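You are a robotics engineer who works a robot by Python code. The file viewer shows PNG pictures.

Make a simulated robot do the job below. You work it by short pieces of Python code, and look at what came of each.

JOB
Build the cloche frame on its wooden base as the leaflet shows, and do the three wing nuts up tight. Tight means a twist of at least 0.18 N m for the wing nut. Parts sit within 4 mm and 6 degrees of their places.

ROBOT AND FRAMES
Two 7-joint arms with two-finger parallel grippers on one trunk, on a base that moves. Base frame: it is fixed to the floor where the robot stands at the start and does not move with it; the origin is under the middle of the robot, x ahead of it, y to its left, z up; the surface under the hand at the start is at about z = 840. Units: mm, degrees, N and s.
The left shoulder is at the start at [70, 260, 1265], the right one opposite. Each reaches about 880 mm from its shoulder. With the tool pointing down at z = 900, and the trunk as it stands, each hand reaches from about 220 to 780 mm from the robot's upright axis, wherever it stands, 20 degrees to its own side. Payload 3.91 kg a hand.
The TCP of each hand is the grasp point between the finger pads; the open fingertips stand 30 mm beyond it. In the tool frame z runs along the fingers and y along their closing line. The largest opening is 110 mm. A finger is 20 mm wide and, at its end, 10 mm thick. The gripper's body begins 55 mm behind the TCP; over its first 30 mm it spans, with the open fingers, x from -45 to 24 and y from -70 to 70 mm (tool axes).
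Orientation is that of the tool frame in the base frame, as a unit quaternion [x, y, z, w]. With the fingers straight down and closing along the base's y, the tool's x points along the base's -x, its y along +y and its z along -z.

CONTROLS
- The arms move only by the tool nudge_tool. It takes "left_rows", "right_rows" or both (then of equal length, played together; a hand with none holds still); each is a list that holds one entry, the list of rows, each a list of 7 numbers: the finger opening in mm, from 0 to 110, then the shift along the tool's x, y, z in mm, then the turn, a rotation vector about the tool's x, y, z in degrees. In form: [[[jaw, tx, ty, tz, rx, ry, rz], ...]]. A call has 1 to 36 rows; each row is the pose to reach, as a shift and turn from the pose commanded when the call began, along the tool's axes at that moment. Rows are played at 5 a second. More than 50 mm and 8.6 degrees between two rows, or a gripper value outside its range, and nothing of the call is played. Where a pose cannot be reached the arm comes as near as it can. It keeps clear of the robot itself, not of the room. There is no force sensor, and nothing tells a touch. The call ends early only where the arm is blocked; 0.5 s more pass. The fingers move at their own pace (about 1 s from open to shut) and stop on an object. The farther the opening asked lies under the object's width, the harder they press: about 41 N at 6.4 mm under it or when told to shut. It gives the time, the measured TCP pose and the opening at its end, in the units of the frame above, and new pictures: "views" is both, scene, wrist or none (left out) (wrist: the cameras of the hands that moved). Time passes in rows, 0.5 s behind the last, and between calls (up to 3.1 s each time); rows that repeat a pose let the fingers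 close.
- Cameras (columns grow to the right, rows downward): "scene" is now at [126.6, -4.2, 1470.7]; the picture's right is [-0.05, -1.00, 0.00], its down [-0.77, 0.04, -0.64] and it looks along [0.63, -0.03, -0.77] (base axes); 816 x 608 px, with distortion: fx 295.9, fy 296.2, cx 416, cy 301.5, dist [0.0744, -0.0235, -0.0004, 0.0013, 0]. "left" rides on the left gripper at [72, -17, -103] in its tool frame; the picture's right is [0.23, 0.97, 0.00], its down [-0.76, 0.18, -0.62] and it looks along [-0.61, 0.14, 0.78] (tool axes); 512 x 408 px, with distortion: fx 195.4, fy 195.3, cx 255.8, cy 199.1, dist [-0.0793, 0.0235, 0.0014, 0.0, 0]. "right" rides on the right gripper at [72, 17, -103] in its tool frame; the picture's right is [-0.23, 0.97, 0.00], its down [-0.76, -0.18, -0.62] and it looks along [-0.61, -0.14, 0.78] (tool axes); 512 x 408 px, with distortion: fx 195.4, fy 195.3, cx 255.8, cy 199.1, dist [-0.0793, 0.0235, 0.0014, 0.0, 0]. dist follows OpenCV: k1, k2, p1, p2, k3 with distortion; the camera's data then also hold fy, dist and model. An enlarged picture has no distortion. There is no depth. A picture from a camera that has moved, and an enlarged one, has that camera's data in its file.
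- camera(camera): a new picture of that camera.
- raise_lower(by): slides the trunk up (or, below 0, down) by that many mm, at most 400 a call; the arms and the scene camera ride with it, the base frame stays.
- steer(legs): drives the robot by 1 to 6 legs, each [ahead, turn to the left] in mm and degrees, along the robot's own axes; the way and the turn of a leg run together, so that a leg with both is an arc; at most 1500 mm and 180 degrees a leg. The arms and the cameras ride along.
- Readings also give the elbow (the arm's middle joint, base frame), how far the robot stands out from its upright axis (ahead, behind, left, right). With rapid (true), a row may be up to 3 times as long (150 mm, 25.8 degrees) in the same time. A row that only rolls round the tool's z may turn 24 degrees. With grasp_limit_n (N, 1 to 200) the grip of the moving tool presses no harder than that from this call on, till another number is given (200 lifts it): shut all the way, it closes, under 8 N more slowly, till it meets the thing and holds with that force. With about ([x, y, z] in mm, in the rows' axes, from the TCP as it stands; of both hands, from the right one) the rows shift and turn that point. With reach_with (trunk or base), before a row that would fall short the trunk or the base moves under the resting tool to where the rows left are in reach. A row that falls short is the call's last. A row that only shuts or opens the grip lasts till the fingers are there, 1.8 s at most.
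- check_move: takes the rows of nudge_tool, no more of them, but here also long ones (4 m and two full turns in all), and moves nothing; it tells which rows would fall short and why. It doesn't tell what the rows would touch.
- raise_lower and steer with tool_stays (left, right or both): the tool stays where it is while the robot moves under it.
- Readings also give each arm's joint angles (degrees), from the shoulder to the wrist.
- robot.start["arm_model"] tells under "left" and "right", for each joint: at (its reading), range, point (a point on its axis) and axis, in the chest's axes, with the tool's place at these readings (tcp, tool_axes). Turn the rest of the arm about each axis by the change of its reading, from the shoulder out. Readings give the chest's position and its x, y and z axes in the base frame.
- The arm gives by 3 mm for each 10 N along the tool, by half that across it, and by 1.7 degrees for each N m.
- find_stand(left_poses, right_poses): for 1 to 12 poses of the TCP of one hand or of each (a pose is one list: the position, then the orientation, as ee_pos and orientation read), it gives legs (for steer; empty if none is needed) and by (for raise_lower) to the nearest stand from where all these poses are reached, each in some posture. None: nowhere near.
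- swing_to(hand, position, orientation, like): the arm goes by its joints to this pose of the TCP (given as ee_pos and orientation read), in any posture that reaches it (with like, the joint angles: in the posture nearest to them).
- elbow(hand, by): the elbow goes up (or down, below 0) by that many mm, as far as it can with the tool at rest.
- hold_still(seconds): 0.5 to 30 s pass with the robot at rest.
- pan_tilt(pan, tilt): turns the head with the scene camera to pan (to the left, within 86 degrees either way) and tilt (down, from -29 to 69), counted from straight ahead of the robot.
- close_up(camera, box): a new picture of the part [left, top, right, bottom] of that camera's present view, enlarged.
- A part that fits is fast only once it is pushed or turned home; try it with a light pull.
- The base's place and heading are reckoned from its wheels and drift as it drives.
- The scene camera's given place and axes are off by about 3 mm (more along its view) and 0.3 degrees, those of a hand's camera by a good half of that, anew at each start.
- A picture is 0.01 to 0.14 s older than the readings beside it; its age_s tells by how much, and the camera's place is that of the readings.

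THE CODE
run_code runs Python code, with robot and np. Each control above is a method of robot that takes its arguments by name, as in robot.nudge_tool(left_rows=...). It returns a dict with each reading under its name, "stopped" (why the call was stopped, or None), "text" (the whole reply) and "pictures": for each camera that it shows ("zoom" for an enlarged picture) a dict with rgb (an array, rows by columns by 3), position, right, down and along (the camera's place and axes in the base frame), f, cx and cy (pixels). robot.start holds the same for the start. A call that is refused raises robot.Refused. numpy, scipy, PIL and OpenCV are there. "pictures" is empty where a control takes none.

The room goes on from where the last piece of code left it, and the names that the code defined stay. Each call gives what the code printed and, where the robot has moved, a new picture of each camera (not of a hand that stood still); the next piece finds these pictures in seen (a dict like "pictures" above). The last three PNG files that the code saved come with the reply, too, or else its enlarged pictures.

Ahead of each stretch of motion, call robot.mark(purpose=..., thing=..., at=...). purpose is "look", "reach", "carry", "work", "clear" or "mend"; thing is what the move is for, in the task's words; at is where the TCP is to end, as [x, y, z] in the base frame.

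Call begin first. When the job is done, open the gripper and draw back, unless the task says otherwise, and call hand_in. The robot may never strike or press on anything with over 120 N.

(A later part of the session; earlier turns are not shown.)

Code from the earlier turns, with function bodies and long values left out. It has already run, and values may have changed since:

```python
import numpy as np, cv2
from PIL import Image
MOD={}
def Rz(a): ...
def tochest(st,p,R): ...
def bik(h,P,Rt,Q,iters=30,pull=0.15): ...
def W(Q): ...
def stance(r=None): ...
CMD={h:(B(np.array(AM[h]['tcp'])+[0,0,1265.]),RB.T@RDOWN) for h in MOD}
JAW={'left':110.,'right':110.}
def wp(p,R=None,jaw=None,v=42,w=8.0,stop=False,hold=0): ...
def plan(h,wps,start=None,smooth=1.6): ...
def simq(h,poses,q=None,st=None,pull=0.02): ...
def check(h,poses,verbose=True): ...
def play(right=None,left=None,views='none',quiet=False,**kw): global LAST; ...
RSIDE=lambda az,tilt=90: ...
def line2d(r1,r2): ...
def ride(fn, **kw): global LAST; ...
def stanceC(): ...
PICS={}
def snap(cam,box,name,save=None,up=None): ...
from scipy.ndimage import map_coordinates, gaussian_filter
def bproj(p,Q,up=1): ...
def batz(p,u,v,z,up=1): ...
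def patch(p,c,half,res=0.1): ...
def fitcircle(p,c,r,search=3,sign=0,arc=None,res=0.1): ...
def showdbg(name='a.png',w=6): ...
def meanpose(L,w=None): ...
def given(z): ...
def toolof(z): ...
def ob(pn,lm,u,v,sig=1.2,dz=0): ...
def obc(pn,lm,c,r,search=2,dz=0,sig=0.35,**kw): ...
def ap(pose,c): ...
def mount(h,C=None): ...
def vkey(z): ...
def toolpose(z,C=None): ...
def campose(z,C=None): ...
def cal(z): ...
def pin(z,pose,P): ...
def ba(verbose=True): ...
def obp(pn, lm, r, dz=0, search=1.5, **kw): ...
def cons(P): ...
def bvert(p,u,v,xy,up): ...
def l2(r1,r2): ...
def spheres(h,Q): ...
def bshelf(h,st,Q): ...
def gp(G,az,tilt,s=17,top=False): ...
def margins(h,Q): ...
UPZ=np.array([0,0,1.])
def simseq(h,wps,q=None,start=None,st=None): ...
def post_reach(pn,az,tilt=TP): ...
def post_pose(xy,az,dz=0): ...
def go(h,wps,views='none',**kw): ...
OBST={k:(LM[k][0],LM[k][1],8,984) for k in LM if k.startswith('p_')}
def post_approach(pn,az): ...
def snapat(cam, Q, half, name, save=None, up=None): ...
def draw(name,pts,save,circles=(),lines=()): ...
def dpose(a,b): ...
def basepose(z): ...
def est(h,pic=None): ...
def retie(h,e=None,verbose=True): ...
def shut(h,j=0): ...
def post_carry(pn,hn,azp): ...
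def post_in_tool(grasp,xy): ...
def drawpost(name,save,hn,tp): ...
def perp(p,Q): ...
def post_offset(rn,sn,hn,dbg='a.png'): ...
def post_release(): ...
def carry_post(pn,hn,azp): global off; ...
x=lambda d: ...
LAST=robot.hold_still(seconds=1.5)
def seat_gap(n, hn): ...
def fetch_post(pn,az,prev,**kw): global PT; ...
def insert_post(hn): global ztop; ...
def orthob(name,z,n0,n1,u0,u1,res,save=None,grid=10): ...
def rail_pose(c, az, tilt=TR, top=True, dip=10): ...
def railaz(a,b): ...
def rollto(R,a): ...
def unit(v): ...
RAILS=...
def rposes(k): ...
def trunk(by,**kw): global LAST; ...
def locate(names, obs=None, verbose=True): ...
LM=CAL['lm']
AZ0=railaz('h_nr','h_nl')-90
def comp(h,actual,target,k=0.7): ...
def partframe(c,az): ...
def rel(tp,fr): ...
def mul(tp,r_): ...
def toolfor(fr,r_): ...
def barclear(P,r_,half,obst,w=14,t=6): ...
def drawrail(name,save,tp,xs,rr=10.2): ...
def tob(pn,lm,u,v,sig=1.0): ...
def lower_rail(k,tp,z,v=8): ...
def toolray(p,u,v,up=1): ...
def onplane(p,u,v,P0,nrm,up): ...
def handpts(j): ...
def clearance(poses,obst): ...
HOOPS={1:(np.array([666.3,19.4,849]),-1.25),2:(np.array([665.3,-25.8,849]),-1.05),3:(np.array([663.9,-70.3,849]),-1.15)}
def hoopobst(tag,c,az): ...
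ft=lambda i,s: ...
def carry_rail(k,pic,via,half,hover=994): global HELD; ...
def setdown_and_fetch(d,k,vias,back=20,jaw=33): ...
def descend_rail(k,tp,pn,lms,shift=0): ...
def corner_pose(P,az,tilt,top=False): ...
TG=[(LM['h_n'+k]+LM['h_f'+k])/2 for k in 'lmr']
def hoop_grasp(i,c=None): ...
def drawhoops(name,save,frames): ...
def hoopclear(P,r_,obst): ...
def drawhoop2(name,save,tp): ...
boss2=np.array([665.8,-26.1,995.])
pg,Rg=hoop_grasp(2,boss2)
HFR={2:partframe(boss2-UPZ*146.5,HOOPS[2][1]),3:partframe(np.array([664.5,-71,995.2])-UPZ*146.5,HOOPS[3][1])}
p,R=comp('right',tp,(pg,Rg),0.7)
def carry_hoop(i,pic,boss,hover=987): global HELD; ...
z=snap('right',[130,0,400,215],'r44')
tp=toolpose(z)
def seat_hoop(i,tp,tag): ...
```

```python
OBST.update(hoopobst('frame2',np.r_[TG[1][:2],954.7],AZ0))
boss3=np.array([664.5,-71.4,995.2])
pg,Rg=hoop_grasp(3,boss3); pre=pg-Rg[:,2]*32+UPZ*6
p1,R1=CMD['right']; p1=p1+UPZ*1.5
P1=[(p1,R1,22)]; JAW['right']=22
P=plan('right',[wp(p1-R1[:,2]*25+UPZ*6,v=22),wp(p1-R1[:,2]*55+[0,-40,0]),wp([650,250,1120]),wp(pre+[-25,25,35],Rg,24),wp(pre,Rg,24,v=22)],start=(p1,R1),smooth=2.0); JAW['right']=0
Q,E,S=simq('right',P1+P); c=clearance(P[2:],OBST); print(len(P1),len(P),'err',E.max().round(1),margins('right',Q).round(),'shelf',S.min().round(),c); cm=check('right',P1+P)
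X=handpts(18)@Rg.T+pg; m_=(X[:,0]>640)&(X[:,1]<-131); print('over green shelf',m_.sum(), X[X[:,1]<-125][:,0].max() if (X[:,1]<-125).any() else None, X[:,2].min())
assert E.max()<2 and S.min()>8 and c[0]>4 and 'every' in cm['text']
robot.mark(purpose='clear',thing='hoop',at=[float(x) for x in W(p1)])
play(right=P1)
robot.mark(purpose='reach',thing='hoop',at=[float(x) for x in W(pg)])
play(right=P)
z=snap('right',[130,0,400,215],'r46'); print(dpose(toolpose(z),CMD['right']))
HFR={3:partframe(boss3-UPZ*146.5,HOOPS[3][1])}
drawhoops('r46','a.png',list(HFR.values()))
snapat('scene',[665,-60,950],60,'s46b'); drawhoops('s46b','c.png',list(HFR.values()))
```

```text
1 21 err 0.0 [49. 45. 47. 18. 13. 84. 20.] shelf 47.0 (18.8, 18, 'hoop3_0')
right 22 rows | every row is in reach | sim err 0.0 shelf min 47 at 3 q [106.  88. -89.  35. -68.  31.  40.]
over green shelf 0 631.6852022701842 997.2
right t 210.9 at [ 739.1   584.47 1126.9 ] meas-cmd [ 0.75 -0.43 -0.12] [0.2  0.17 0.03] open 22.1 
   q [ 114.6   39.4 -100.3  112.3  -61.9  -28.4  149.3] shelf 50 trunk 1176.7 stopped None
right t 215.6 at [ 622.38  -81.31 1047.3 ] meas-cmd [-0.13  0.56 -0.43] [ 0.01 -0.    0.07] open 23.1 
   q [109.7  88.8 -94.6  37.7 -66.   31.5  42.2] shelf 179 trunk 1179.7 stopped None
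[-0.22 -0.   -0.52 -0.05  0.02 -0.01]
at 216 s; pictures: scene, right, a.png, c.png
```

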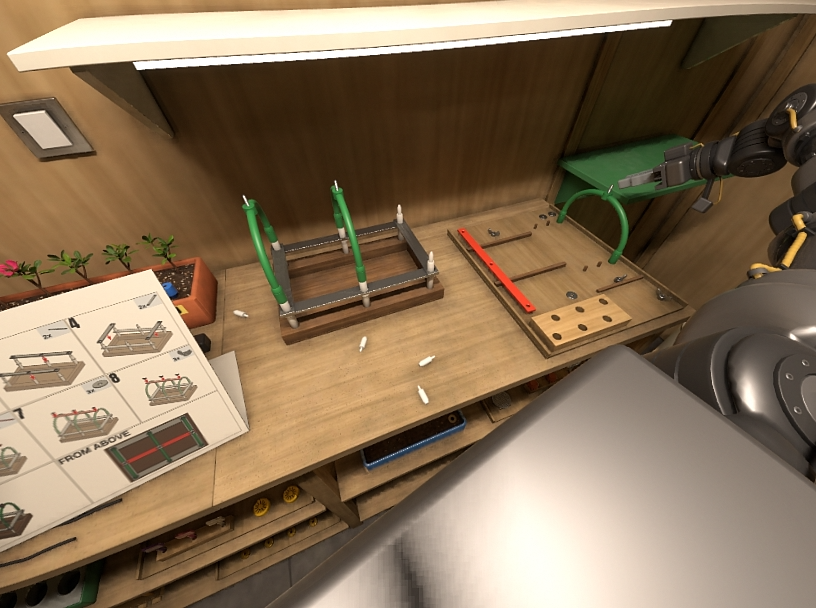

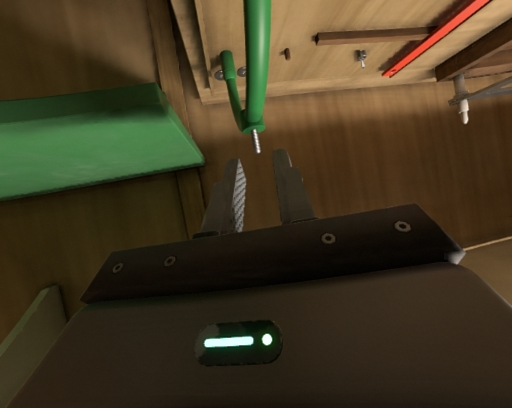

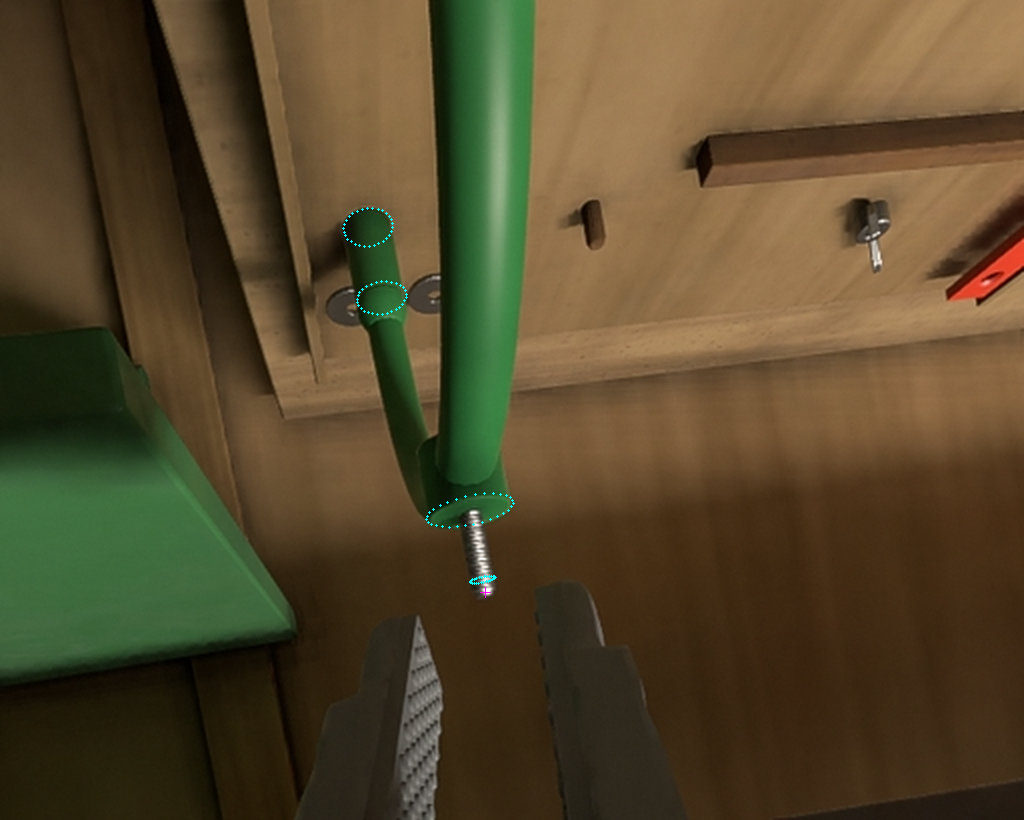

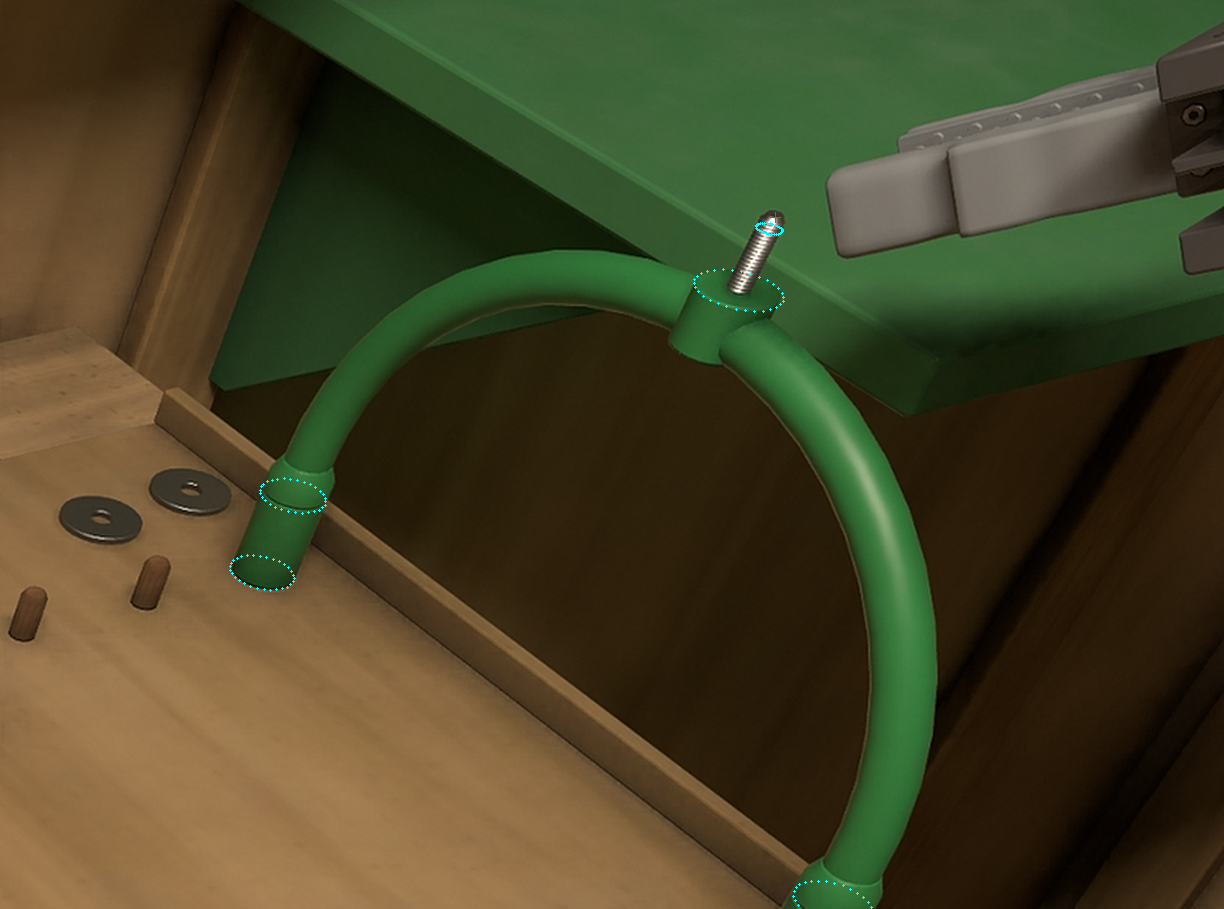

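```python
tp=toolpose(PICS['r46']); p,R=comp('right',tp,(pg,Rg),0.7)
go('right',[wp(p-R[:,2]*14+UPZ*1.5,R,19,v=12),wp(p,R,18,v=7)])
z=snap('right',[170,60,340,195],'r47'); tp=toolpose(z); d=dpose(tp,(pg,Rg)); print(d)
drawhoops('r47','c.png',list(HFR.values()))
assert np.abs(d[:3]).max()<1.8
carry_hoop(3,'r47',boss3)
z=snap('right',[130,0,400,215],'r48'); tp=toolpose(z); print(mul(tp,HELD)[0]-np.r_[TG[2][:2],0],dpose(tp,CMD['right']))
drawhoop2('r48','a.png',tp)
snapat('scene',[753,432,1010],80,'s48'); drawhoop2('s48','b.png',tp)
```

```text
right t 217.1 at [ 647.93  -76.35 1023.5 ] meas-cmd [ 0.15 -0.74  0.21] [-0.03  0.01  0.06] open 19.0 
   q [101.8  87.8 -97.7  41.  -53.4  36.7  51.9] shelf 181 trunk 1179.7 stopped None
[ 0.06 -1.21  1.19 -0.05 -0.03 -0.03]
boss in tool [13.04  1.22 31.25]
21 err 0.0 [55. 52. 50. 29. 15. 78. 36.] shelf 29.0 (8.5, 19, 'h_nr') (138.6, 20, 'frame2_0')
right 21 rows | every row is in reach | sim err 0.0 shelf min 29 at 17 q [113.  60. -89. 114. -69. -22. 136.]
right t 222.3 at [ 736.13  426.5  1161.4 ] meas-cmd [ 0.65 -0.9  -0.51] [-0.04  0.16 -0.1 ] open 4.3 
   q [117.5  59.8 -94.6 113.6 -66.6 -20.6 136.7] shelf 32 trunk 1174.9 stopped None
[  0.37  -0.93 986.77] [ 0.77 -0.8  -0.18 -0.03  0.13 -0.09]
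at 222 s; pictures: scene, right, c.png, a.png, b.png
```

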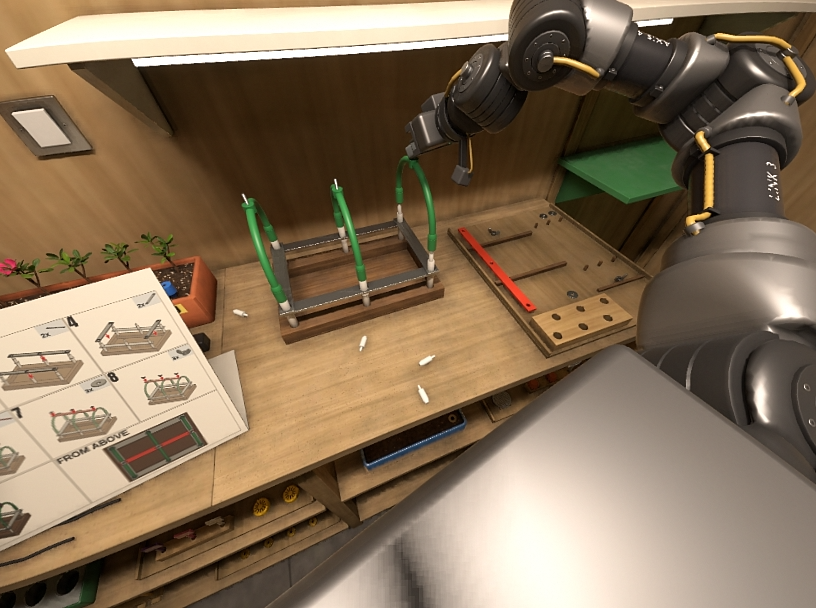

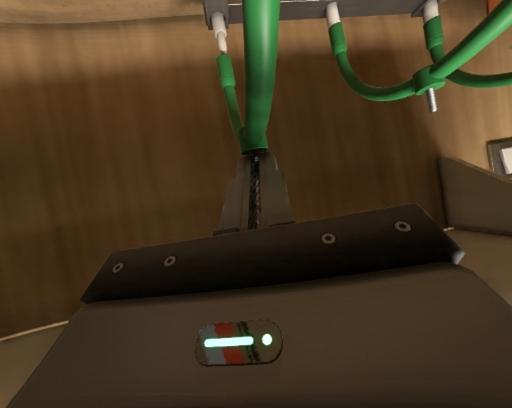

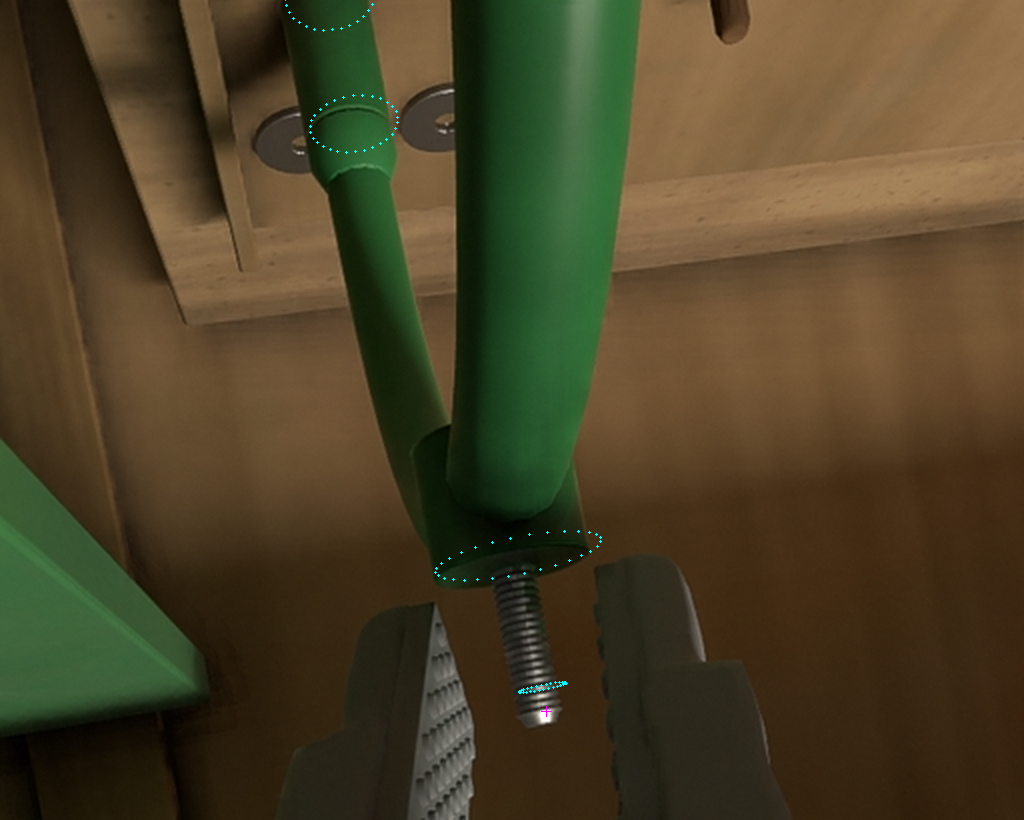

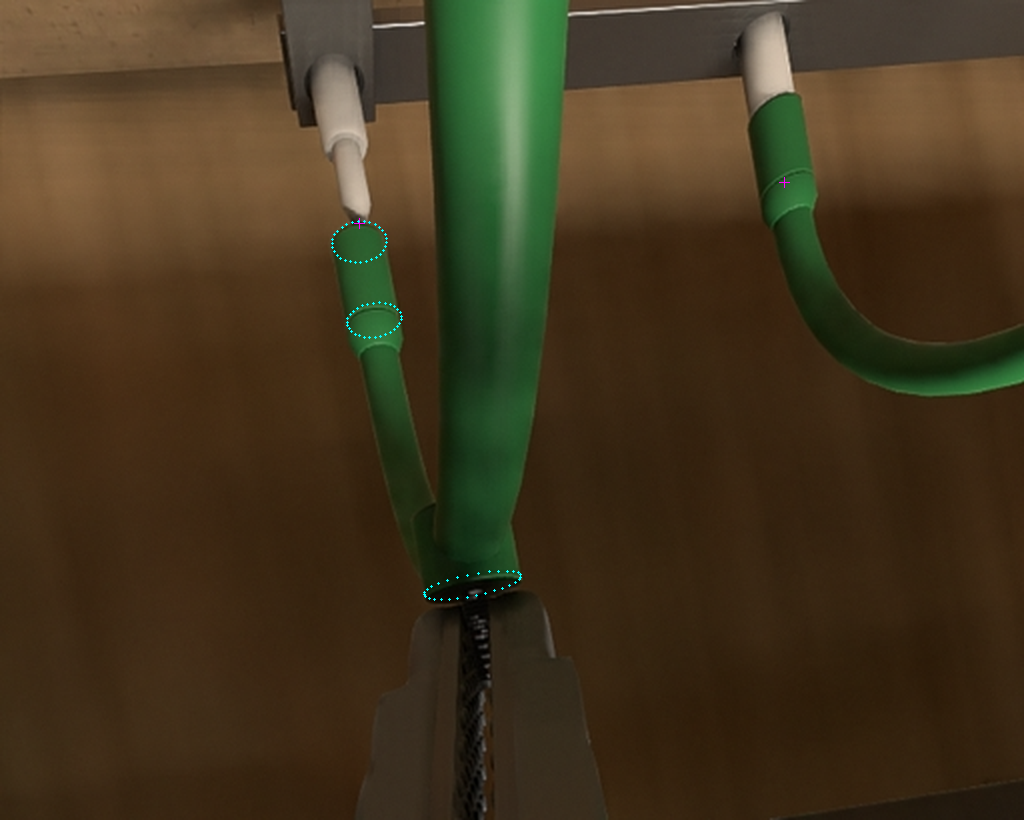

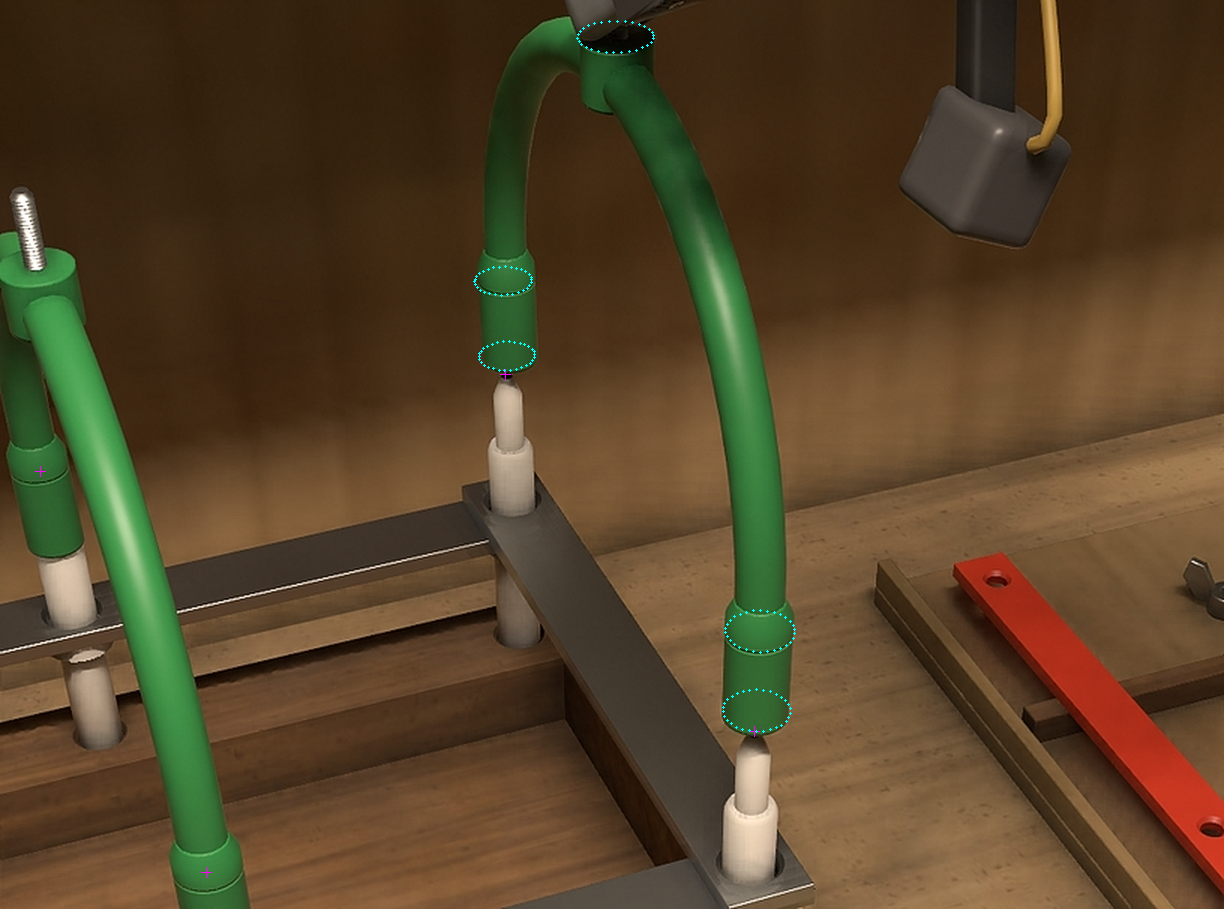

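```python
seat_hoop(3,tp,'49')
```

```text
right t 223.6 at [ 735.62  428.34 1142.3 ] meas-cmd [0.8  0.26 0.23] [-0.02  0.29 -0.03] open 4.3 
   q [115.1  60.5 -94.9 114.8 -64.8 -22.8 136.3] shelf 50 trunk 1175.0 stopped None
[ -0.27   0.   967.19] [ 0.69 -0.6   0.06 -0.05  0.21 -0.09]
right t 224.7 at [ 734.79  428.02 1129.3 ] meas-cmd [-0.03 -0.07  1.42] [0.   0.03 0.07] open 4.3 
   q [113.2  61.1 -95.1 115.5 -63.2 -24.4 135.7] shelf 64 trunk 1176.1 stopped None
[ -0.38   0.32 954.33] [ 0.3  -0.42  1.37 -0.01  0.12 -0.04]
at 225 s; pictures: scene, right, a.png, b.png
```

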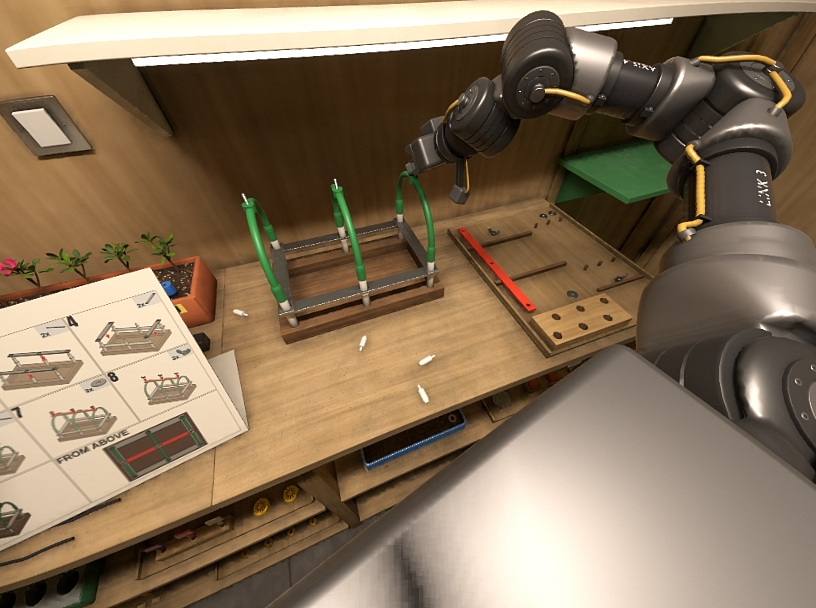

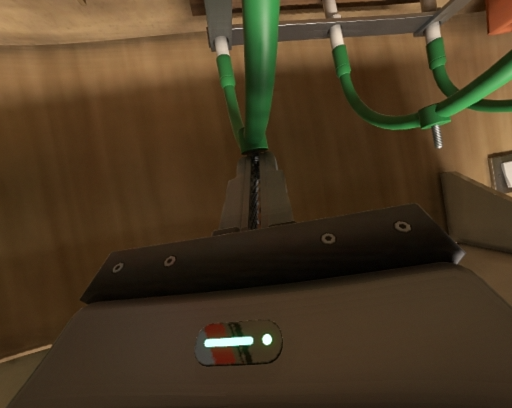

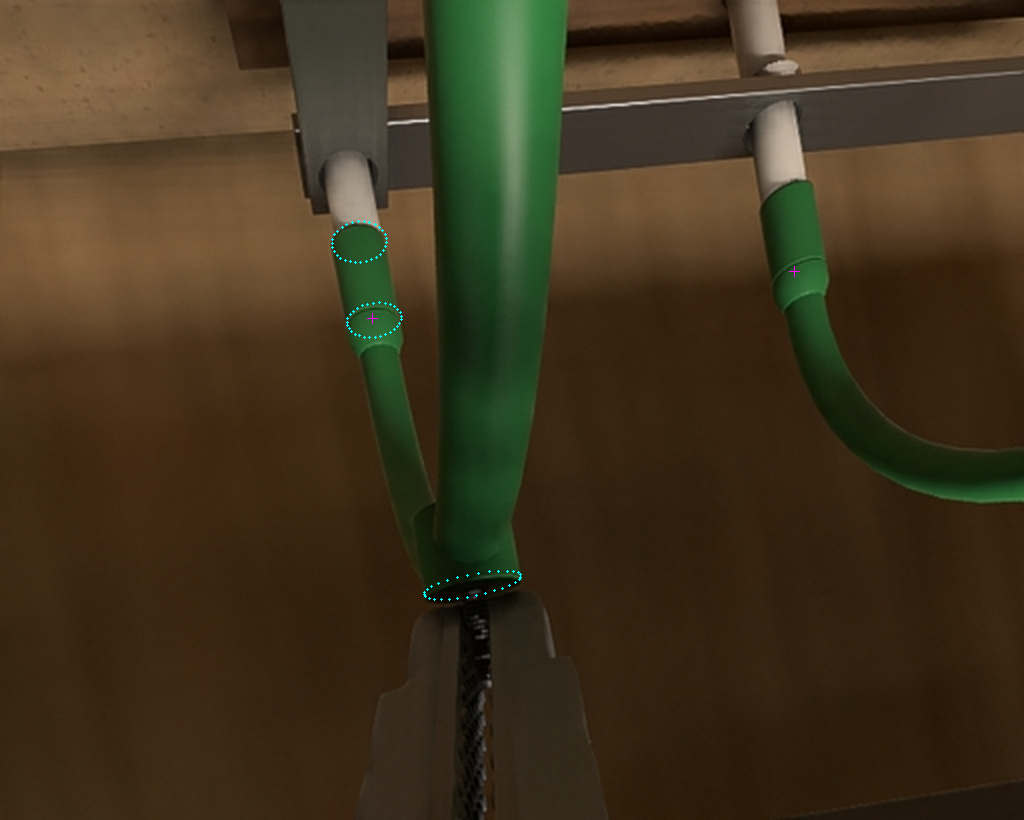

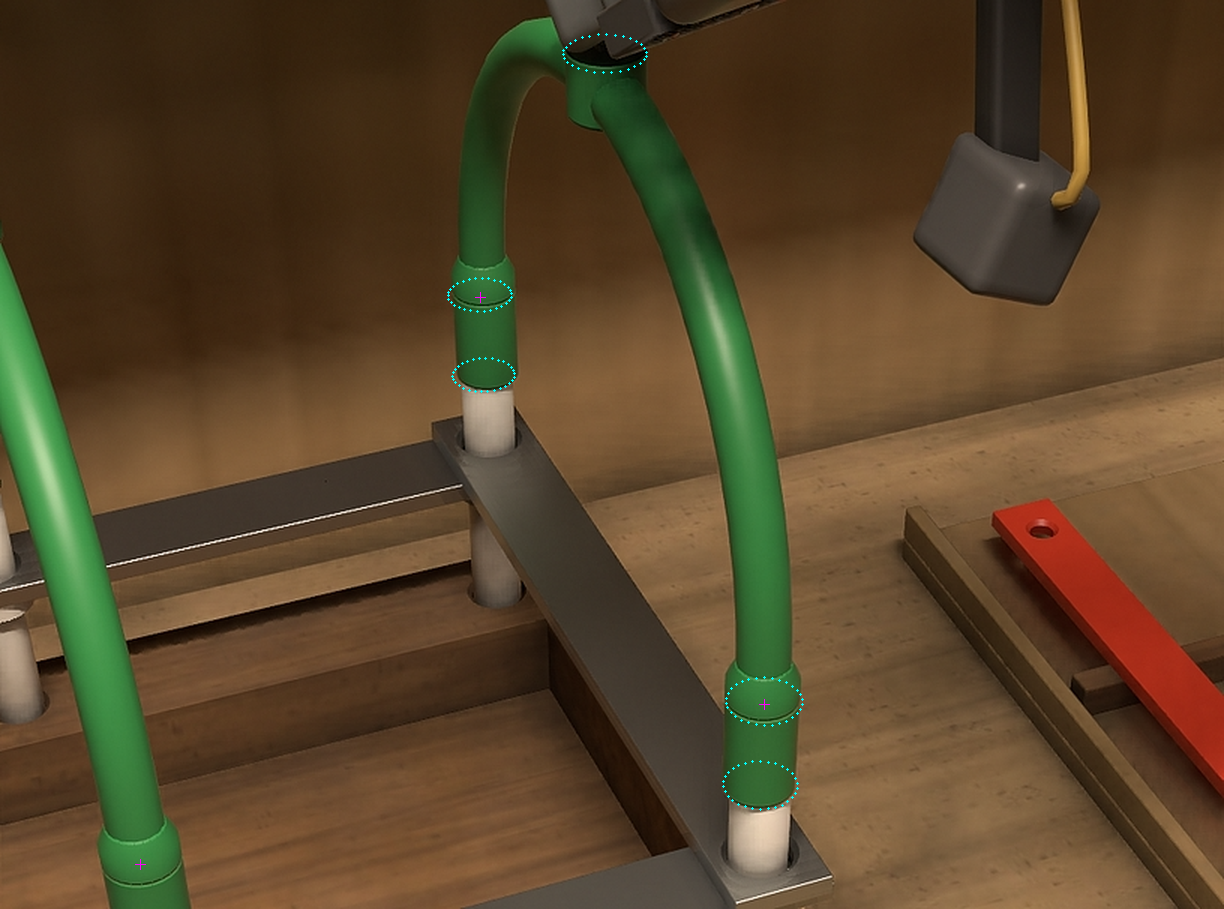

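```python
OBST.update(hoopobst('frame3',np.r_[TG[2][:2],954.7],AZ0))
print({k:LM[k] for k in LM if k.startswith('red')}, RAILS['L1'] if 'L1' in RAILS else RAILS.keys())
print(MOD['right']['lo'],MOD['right']['hi'],MOD['left']['lo'],MOD['left']['hi'],LAST['left_joint angles'])
st=stance(); print(st)
rng=np.random.default_rng(1)
def bestpost(h,st,p,R,N=60,seed=None):
    m=MOD[h]; Q=m['lo']+(m['hi']-m['lo'])*(0.1+0.8*rng.random((N,7)))
    if seed is not None: Q=np.clip(np.array(seed)+rng.normal(0,18,(N,7)),m['lo']+3,m['hi']-3)
    pc,Rc=tochest(st,p,R); Q,e,er=bik(h,np.tile(pc,(N,1)),np.tile(Rc,(N,1,1)),Q,iters=40)
    mg=np.minimum(np.minimum((Q-m['lo']).min(1),(m['hi']-Q).min(1)),Q[:,3]-15); sh=bshelf(h,st,Q); sc=np.minimum(mg,sh-5)-e-2*er; j=sc.argmax()
    return round(sc[j],1),Q[j].round(),round(sh[j]),round(mg[j]),round(e[j],1)
for zt in(1000,1100,1177,1300):
  for tilt in(55,62,68,74):
    for top in (True,):
        p,R=rail_pose(np.array([755,545,1128.]),89,tilt,top)
        print(zt,tilt,top,bestpost('right',st[:3]+(zt,),p,R))
```

```text
{'red_far': array([826.89, 240.27, 866.49]), 'red_mid': array([666.91, 243.79, 866.47]), 'red_near': array([506.95, 246.98, 866.48])} dict_keys(['LA', 'LB', 'SA', 'SB'])
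[ -66.  -23. -147.    2.  -84. -115. -172.] [170. 147. 147. 144.  84. 115. 172.] [ -66.  -23. -147.    2.  -84. -115. -172.] [170. 147. 147. 144.  84. 115. 172.] [121.4, 102.7, -117.3, 132.7, -17.3, 7.8, -3.8]
(np.float64(67.54339380841905), np.float64(687.1177919053187), np.float64(9.89230292218204), np.float64(1176.1))
1000 55 True (np.float64(-11.9), array([ 116.,   29., -128.,   29.,   77.,   94.,   -2.]), -7, 7, np.float64(0.0))
1000 62 True (np.float64(-2.5), array([-49., 139.,  53.,  62.,  -8.,  72., -80.]), 3, 8, np.float64(0.0))
1000 68 True (np.float64(7.4), array([ 127.,   44., -122.,   64.,   -4.,   70.,  -77.]), 12, 25, np.float64(0.0))
1000 74 True (np.float64(18.8), array([ 121.,   48., -110.,   65.,  -14.,   68.,  -85.]), 24, 37, np.float64(0.0))
1100 55 True (np.float64(-32.5), array([-49., 141.,  36.,  71.,   7.,  64., -77.]), -27, 6, np.float64(0.0))
1100 62 True (np.float64(-2.5), array([-52., 137.,  38.,  72.,  15.,  62., -72.]), 3, 10, np.float64(0.0))
1100 68 True (np.float64(7.4), array([ 118.,   50., -116.,   73.,  -15.,   62.,  -93.]), 12, 31, np.float64(0.0))
1100 74 True (np.float64(18.8), array([ 112.,   52., -111.,   74.,  -10.,   61.,  -91.]), 24, 36, np.float64(0.0))
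1177 55 True (np.float64(-41.9), array([-54., 139.,  35.,  76.,   8.,  57., -83.]), -37, 8, np.float64(0.0))
1177 62 True (np.float64(-6.6), array([-57., 137.,  31.,  75.,  24.,  56., -74.]), -2, 9, np.float64(0.0))
1177 68 True (np.float64(5.4), array([ 111.,   51., -120.,   76.,   -7.,   58.,  -95.]), 10, 27, np.float64(0.0))
1177 74 True (np.float64(18.8), array([ 103.,   54., -108.,   76.,  -11.,   58.,  -98.]), 24, 39, np.float64(0.0))
1300 55 True (np.float64(-45.6), array([-65., 143.,  21.,  75.,  29.,  48., -80.]), -41, 1, np.float64(0.0))
1300 62 True (np.float64(-34.6), array([  97.,   50., -109.,   75.,  -23.,   51., -114.]), -30, 38, np.float64(0.0))
1300 68 True (np.float64(-2.3), array([  96.,   51., -116.,   74.,   -5.,   54., -105.]), 3, 31, np.float64(0.0))
1300 74 True (np.float64(18.8), array([  88.,   52., -106.,   72.,   -6.,   57., -107.]), 24, 41, np.float64(0.0))
at 225 s; pictures: none, as the robot has not moved
```

```python
def handptsH(h,j):
    X=handpts(j); X=np.r_[X,[[x,y,z] for x,z in((60,-140),(45,-155),(35,-170)) for y in(0,15,30)],[[40*np.cos(a),40*np.sin(a),z] for a in np.radians(np.arange(0,360,30)) for z in(-130,-160,-190)]]
    return X*[1,-1,1] if h=='left' else X
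def hoopdist(X):
    # distance of points to the three hoops (tube, boss, stud) on the frame
    best=np.full(len(X),1e9)
    for c in TG:
        L_=(X-np.r_[c[:2],989.7])@Rz(AZ0)
        d=np.where(L_[:,2]>0,np.hypot(np.hypot(L_[:,0],L_[:,2])-105,L_[:,1])-7.5,np.hypot(np.abs(L_[:,0])-105,L_[:,1])-10)
        rr=np.hypot(L_[:,0],L_[:,1]); zz=L_[:,2]+989.7
        d=np.minimum(d,np.hypot(np.maximum(rr-10,0),np.maximum(np.abs(zz-1093)-8,0)))
        d=np.minimum(d,np.hypot(np.maximum(rr-3,0),np.maximum(np.abs(zz-1110)-11,0)))
        best=np.minimum(best,d)
    return best
ZR=1103.2
def lgrip(s,az,flip=False,depth=16,z=ZR,c=None,azr=None):
    c=np.r_[TG[1][:2],z] if c is None else c; azr=AZ0 if azr is None else azr
    R=RSIDE(azr+az)@(Rz(180) if flip else np.eye(3)); G=c+Rz(azr)@[0,s,0]
    return G-R[:,2]*depth,R
for flip in(False,True):
  for s in(32,40,50,60,79):
    out=[]
    for az in(-40,-30,-20,-10,0):
        p,R=lgrip(s,az,flip); d=hoopdist(handptsH('left',20)@R.T+p).min()
        b=bestpost('left',st,p+UPZ*25,R,N=30,seed=LAST['left_joint angles'])
        out.append('%4.0f/%4.0f'%(d,b[0]))
    print(flip,s,out)
for az in(-40,-30,-20,-10,0): print(az,bestpost('left',st,*lgrip(45,az,z=1128),N=30,seed=LAST['left_joint angles']))
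```

```text
False 32 ['  -4/  30', '  -7/  27', '  -5/  23', '   5/  18', '   1/  13']
False 40 ['  -3/  31', '  -2/  28', '  -1/  24', '   7/  20', '   2/  14']
False 50 ['  -2/  33', '  -1/  30', '  -3/  26', '   6/  21', '   2/  16']
False 60 ['  -4/  34', '   0/  31', '   1/  27', '  10/  22', '   9/  17']
False 79 ['  -3/  36', '  -3/  34', '   7/  30', '  11/  25', '  21/  20']
True 32 ['   6/  18', '   8/  19', '  10/  17', '  12/  13', '   1/   9']
True 40 ['   6/  20', '  15/  19', '  18/  17', '  19/  14', '   9/  10']
True 50 ['  -4/  20', '  10/  20', '  27/  18', '  29/  16', '  19/  11']
True 60 ['  -4/  21', '   3/  21', '  19/  19', '  34/  17', '  29/  13']
True 79 ['  -4/  24', '  -3/  22', '   3/  21', '  16/  20', '  29/  16']
-40 (np.float64(31.9), array([ 84.,   9., -91.,  87.,   5., -27.,  -7.]), 97, 32, np.float64(0.0))
-30 (np.float64(29.2), array([ 84.,   6., -92.,  89.,   8., -42.,  -8.]), 97, 29, np.float64(0.0))
-20 (np.float64(25.2), array([ 84.,   2., -93.,  89.,  13., -55., -11.]), 97, 25, np.float64(0.0))
-10 (np.float64(20.4), array([ 85.,  -3., -96.,  87.,  18., -68., -12.]), 98, 20, np.float64(0.0))
0 (np.float64(15.1), array([ 90.,  -8., -99.,  83.,   2., -80.,   7.]), 98, 15, np.float64(0.0))
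at 225 s; pictures: none, as the robot has not moved
```

```python
snapat('scene',[640,250,860],45,'s50','a.png')
print([(k,PICS[k]['cam'],np.round(campose(PICS[k])[0])) for k in PICS if k[0]=='r' and PICS[k]['cam']=='right' and not PICS[k].get('pre') and campose(PICS[k])[0][1]<330][:60])
```

```text
[('r2', 'right', array([ 342.,  -28., 1003.])), ('r3', 'right', array([358., -13., 972.])), ('r20', 'right', array([ 627.,  188., 1042.])), ('r20a', 'right', array([ 627.,  188., 1042.])), ('r20b', 'right', array([ 627.,  188., 1042.])), ('r20c', 'right', array([ 627.,  188., 1042.])), ('r21', 'right', array([ 628.,  189., 1006.])), ('r21a', 'right', array([ 628.,  189., 1006.])), ('r24', 'right', array([ 531.,   52., 1036.])), ('r24b', 'right', array([ 531.,   52., 1036.])), ('r25', 'right', array([ 566.,   54., 1007.])), ('r28', 'right', array([ 615.,  144., 1039.])), ('r29', 'right', array([ 650.,  144., 1009.])), ('r32', 'right', array([ 652.,  101., 1038.])), ('r32n', 'right', array([ 652.,  101., 1038.])), ('r32h', 'right', array([ 652.,  101., 1038.])), ('r33', 'right', array([ 680.,  103., 1010.])), ('r33n', 'right', array([ 680.,  103., 1010.])), ('r36', 'right', array([ 512.,  -41., 1049.])), ('r36z', 'right', array([ 512.,  -41., 1049.])), ('r37', 'right', array([ 535.,  -31., 1025.])), ('r42', 'right', array([ 505.,  -70., 1050.])), ('r43', 'right', array([ 529.,  -60., 1024.])), ('r46', 'right', array([ 500.,  -97., 1049.])), ('r47', 'right', array([ 525.,  -92., 1026.]))]
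at 225 s; pictures: a.png
```

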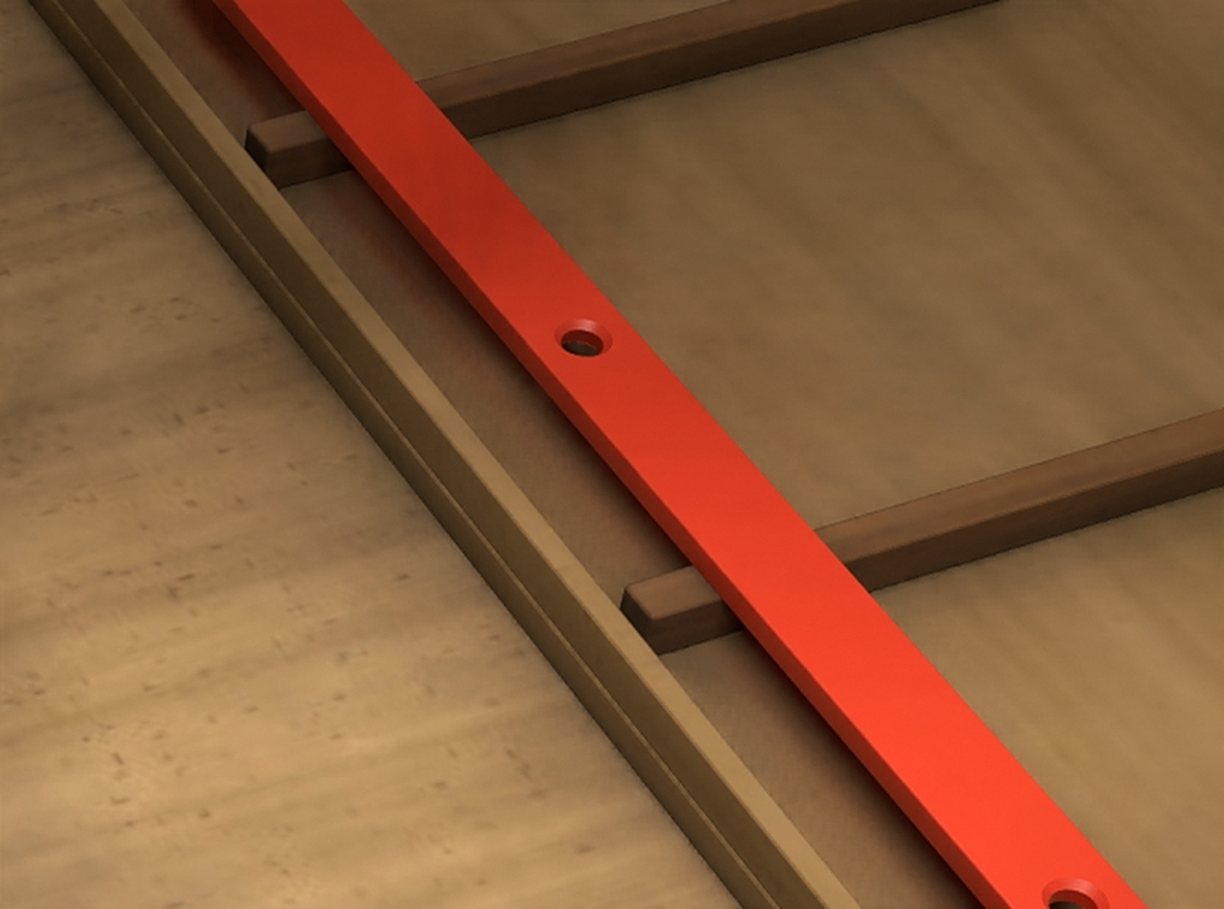

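```python
z=cal('s50'); im=np.array(Image.fromarray(z['rgb']).resize((1224,912),Image.LANCZOS)).astype(float)
for v in(420,520,800):
    row=im[v-1:v+2].mean(0).sum(1); g=np.abs(np.gradient(gaussian_filter(row,1.2))); lo=int(424+(v-520)*0.835)-25
    pk=[u for u in range(lo,lo+135) if g[u]==g[u-4:u+5].max() and g[u]>1.5]; print(v,[(u,round(g[u],1)) for u in pk])
a=batz(z,424,520,841,1.5); print(a); nrm=Rz(-1.15)[:,1]
for u in(447,485): print(onplane(z,u,520,a,nrm,1.5))
zt=onplane(z,485,520,a,nrm,1.5)[2]; print(batz(z,509,520,zt,1.5))
print(batz(z,583,338,866.4,1.5),batz(z,622,594,861,1.5),batz(z,645,620,861,1.5))
```

```text
420 [(324, np.float64(2.9)), (332, np.float64(2.4)), (347, np.float64(4.5)), (357, np.float64(30.9)), (372, np.float64(2.1)), (384, np.float64(18.2)), (390, np.float64(23.5)), (407, np.float64(2.0)), (415, np.float64(1.7)), (420, np.float64(1.7)), (431, np.float64(25.6))]
520 [(402, np.float64(2.4)), (408, np.float64(3.6)), (435, np.float64(24.5)), (454, np.float64(2.3)), (464, np.float64(14.7)), (469, np.float64(19.4)), (511, np.float64(26.9))]
800 [(655, np.float64(30.6)), (678, np.float64(3.1)), (685, np.float64(13.3)), (691, np.float64(20.2)), (716, np.float64(1.8)), (728, np.float64(1.9)), (736, np.float64(27.6))]
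[655.35 281.63 841.  ]
[648.35 281.77 847.07]
[637.12 282.   856.8 ]
[635.31 277.77 856.8 ]
[666.33 243.35 866.4 ] [606.12 272.25 861.  ] [598.55 272.16 861.  ]
at 225 s; pictures: none, as the robot has not moved
```

```python
a=batz(z,435,520,841,1.5); print(a,onplane(z,466,520,a,nrm,1.5),[batz(z,511,520,zz,1.5) for zz in(857,859,861)])
RAZ=np.degrees(np.arctan2(*(LM['red_far']-LM['red_near'])[1::-1])); RC0=np.r_[LM['red_mid'][:2],866.4]; print(RAZ)
qr=LAST['right_joint angles']; ql=LAST['left_joint angles']
def rgrip(c,az,s=-40,tilt=40,dip=8): return rail_pose(c+Rz(az)@[s,0,0],az,tilt,False,dip)
for tilt in(34,40,46):
    p,R=rgrip(RC0,RAZ,tilt=tilt); X=handptsH('right',31)@R.T+p
    print(tilt,bestpost('right',st,p,R,N=30,seed=qr),'lowest non-finger',X[(X-p)@R[:,2]<-54][:,2].min().round())
res=[]
for azh in(15,30,45,60):
  for n_ in(450,520):
    for u_ in(560,640,720):
      for z_ in(1080,1130):
        c=np.array([n_,u_,z_],float)
        br=bestpost('right',st,*rgrip(c,azh),N=12,seed=[115,40,-100,110,-60,-25,140])
        pl_,Rl_=lgrip(42,-20,True,c=c-UPZ*2.5,azr=azh-90)
        bl=max(bestpost('left',st,pl_,Rl_,N=10,seed=[84,20,-93,100,13,-20,s_]) [0] for s_ in(-150,150))
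        res.append((min(br[0],bl),azh,n_,u_,z_,br[0],bl,br[1]))
res.sort(key=lambda r:-r[0])
for r_ in res[:14]: print(r_)
for s_ in(-150,150): print(bestpost('left',st,*lgrip(42,-20,True,z=1128),N=20,seed=[84,2,-93,89,13,-55,s_]))
```

```text
[654.5  279.63 841.  ] [645.15 279.82 849.1 ] [array([635.  , 277.56, 857.  ]), array([633.3 , 279.02, 859.  ]), array([631.59, 280.49, 861.  ])]
-1.2013376274220666
34 (np.float64(26.6), array([ 55.,  85., -65., 117., -54., -29., 123.]), 207, 27, np.float64(0.0)) lowest non-finger 912.0
40 (np.float64(23.3), array([ 53.,  88., -71., 121., -40., -34., 119.]), 238, 23, np.float64(0.0)) lowest non-finger 897.0
46 (np.float64(21.1), array([ 72.,  91., -97., 123., -24., -38., 111.]), 274, 21, np.float64(0.0)) lowest non-finger 882.0
(np.float64(4.7), 60, 520, 720, 1130, np.float64(4.7), np.float64(6.2), array([132.,  34., -97., 139., -54.,  -1., 154.]))
(np.float64(1.6), 60, 520, 720, 1080, np.float64(1.6), np.float64(10.5), array([ 132.,   31., -109.,  142.,  -45.,  -11.,  153.]))
(np.float64(0.2), 60, 520, 640, 1130, np.float64(0.2), np.float64(8.8), array([ 147.,   47., -118.,  144.,  -41.,    4.,  144.]))
(np.float64(-0.0), 45, 520, 720, 1130, np.float64(-0.0), np.float64(6.5), array([ 169.,    5., -147.,  142.,   -6.,   -9.,  172.]))
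(np.float64(-4.0), 60, 520, 560, 1130, np.float64(-4.0), np.float64(19.3), array([ 156.,   62., -125.,  144.,  -46.,   14.,  132.]))
(np.float64(-7.2), 45, 520, 720, 1080, np.float64(-7.2), np.float64(13.7), array([ 160.,    2., -147.,  144.,   -7.,  -21.,  172.]))
(np.float64(-27.4), 60, 520, 640, 1080, np.float64(-27.4), np.float64(14.3), array([ 150.,   40., -138.,  144.,  -26.,   -8.,  138.]))
(np.float64(-34.1), 60, 520, 560, 1080, np.float64(-34.1), np.float64(21.2), array([ 156.,   60., -139.,  144.,  -38.,    3.,  127.]))
(np.float64(-41.2), 45, 520, 640, 1130, np.float64(-41.2), np.float64(10.2), array([ 165.,   28., -140.,  144.,  -25.,   -6.,  164.]))
(np.float64(-51.4), 60, 450, 720, 1130, np.float64(-51.4), np.float64(-46.1), array([ 165.,   19., -134.,  144.,  -14.,   -7.,  162.]))
(np.float64(-60.7), 30, 520, 640, 1130, np.float64(-60.7), np.float64(15.6), array([ 170.,    9., -147.,  144.,  -15.,  -11.,  172.]))
(np.float64(-61.2), 45, 450, 720, 1130, np.float64(-61.2), np.float64(4.8), array([ 170.,    4., -138.,  144.,   -9.,  -11.,  172.]))
(np.float64(-63.9), 45, 520, 560, 1130, np.float64(-63.9), np.float64(17.7), array([ 169.,   49., -141.,  144.,  -38.,    3.,  152.]))
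(np.float64(-78.5), 45, 520, 640, 1080, np.float64(-78.5), np.float64(17.0), array([ 159.,   24., -146.,  144.,  -20.,  -19.,  161.]))
(np.float64(16.9), array([ 110.,   -6., -124.,   89.,   -1.,  -58., -139.]), 97, 17, np.float64(0.0))
(np.float64(16.5), array([ 57.,  -6., -60.,  89.,  16., -50., 122.]), 97, 17, np.float64(0.0))
at 225 s; pictures: none, as the robot has not moved
```

```python
res=[]
for tilt in(34,):
 for azh in(45,60,75,89):
  for n_ in(540,590,630):
    for u_ in(480,560,640,720):
      for z_ in(1080,1135):
        c=np.array([n_,u_,z_],float); pr_,Rr_=rgrip(c,azh,tilt=tilt)
        G=np.array([[x,y,-5] for x in np.linspace(-175,175,36) for y in(-11,11)])@Rz(azh).T+c
        pl_,Rl_=lgrip(42,-20,True,c=c-UPZ*2.5,azr=azh-90)
        dc=min(hoopdist(G).min(),hoopdist(handptsH('right',31)@Rr_.T+pr_).min(),hoopdist(handptsH('left',31)@Rl_.T+pl_).min())
        if dc<12: continue
        br=bestpost('right',st,pr_,Rr_,N=10,seed=[115,40,-100,110,-60,-5,140])
        bl=[bestpost('left',st,pl_,Rl_,N=8,seed=[84,20,-93,100,13,-20,s_]) for s_ in(-150,150)]
        res.append((min(br[0],max(b[0] for b in bl)),tilt,azh,n_,u_,z_,round(dc),br[0],[b[0] for b in bl],br[1],bl[0][1],bl[1][1]))
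res.sort(key=lambda r:-r[0])
for r_ in res[:16]: print(*r_)
```

```text
21.4 34 60 630 640 1135 36 21.4 [np.float64(3.7), np.float64(24.6)] [124.  44. -96. 118. -63.  14. 124.] [ 114.    9. -140.  109.   43.  -33. -168.] [ 46.   2. -30. 109. -45. -34. 147.]
21.0 34 75 590 640 1080 40 21.0 [np.float64(-74.3), np.float64(21.2)] [114.  49. -91. 123. -61.  14. 109.] [ 114.   -5. -147.  121.   69.  -63. -172.] [ 59.  17. -82. 123.  24. -53. 134.]
21.0 34 75 630 720 1135 43 21.0 [np.float64(-17.8), np.float64(22.0)] [119.  34. -94. 107. -60.  19. 109.] [ 119.   13. -147.  121.   53.  -50. -172.] [ 42.   8. -27. 122. -42. -48. 150.]
20.6 34 75 590 560 1080 38 20.6 [np.float64(-0.5), np.float64(25.3)] [117.  61. -94. 123. -63.  20.  99.] [ 114.  -16. -147.  113.   59.  -72. -172.] [ 53.   2. -78. 114.  28. -55. 121.]
20.2 34 89 590 640 1080 51 25.5 [np.float64(20.2), np.float64(17.9)] [115.  48. -95. 115. -58.  24.  91.] [  96.    1. -103.  124.  -56.  -92. -109.] [ 34.  -5. -67. 124.  57. -56.  71.]
20.0 34 75 630 640 1135 52 20.0 [np.float64(4.7), np.float64(26.7)] [121.  45. -95. 110. -62.  23. 103.] [ 118.    3. -141.  117.   43.  -59. -167.] [ 46.   4. -44. 117. -19. -54. 138.]
19.0 34 75 590 560 1135 69 19.0 [np.float64(13.7), np.float64(21.6)] [126.  58. -96. 120. -65.  28. 100.] [ 122.   -9. -133.  117.   25.  -70. -148.] [ 53.  -1. -67. 117.  15. -62. 124.]
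19.0 34 75 590 640 1135 76 24.0 [np.float64(-18.3), np.float64(19.0)] [124.  47. -95. 119. -60.  22. 111.] [ 122.   -3. -147.  124.   60.  -65. -172.] [ 48.   8. -52. 125. -12. -60. 141.]
19.0 34 75 630 560 1135 41 19.0 [np.float64(16.4), np.float64(19.3)] [125.  55. -99. 111. -64.  28.  94.] [ 117.   -6. -131.  109.   22.  -63. -150.] [ 50.  -4. -58. 110.   3. -56. 127.]
18.9 34 45 630 720 1135 32 18.9 [np.float64(4.0), np.float64(22.0)] [126.  28. -97. 117. -65.   4. 151.] [ 110.   22. -138.  100.   42.    0. -168.] [ 52.  12. -23.  98. -58.  -5. 150.]
18.9 34 60 630 720 1135 36 22.6 [np.float64(0.0), np.float64(18.9)] [122.  32. -95. 113. -61.  10. 130.] [ 116.   18. -147.  112.   49.  -25. -171.] [ 46.   9. -21. 112. -54. -26. 153.]
18.9 34 89 630 640 1080 19 18.9 [np.float64(13.7), np.float64(26.5)] [115.  45. -99. 105. -58.  27.  84.] [ 116.   -9. -127.  117.  -39.  -84.  -94.] [ 50.   3. -78. 116.  54. -58.  97.]
18.5 34 60 590 720 1080 33 18.8 [np.float64(-48.6), np.float64(18.5)] [117.  33. -94. 125. -61.   0. 138.] [ 109.   18. -147.  118.   57.  -27. -172.] [ 45.  25. -44. 120. -27. -24. 153.]
18.3 34 60 630 560 1135 34 18.4 [np.float64(9.9), np.float64(18.3)] [127.  56. -98. 119. -66.  19. 114.] [ 113.   -1. -134.  103.   35.  -39. -162.] [ 49.  -5. -41. 103. -32. -38. 140.]
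17.8 34 89 590 640 1135 85 24.0 [np.float64(17.8), np.float64(8.6)] [122.  46. -96. 111. -60.  31.  92.] [  87.    6.  -83.  126.  -55.  -88. -132.] [ 37. -14. -61. 126.  69. -63.  52.]
17.6 34 89 590 560 1135 78 19.3 [np.float64(17.6), np.float64(10.1)] [ 126.   56. -100.  111.  -65.   37.   82.] [  88.   -5.  -85.  115.  -50.  -90. -135.] [ 108.  -13. -128.  114.   65.  -91.  159.]
at 225 s; pictures: none, as the robot has not moved
```

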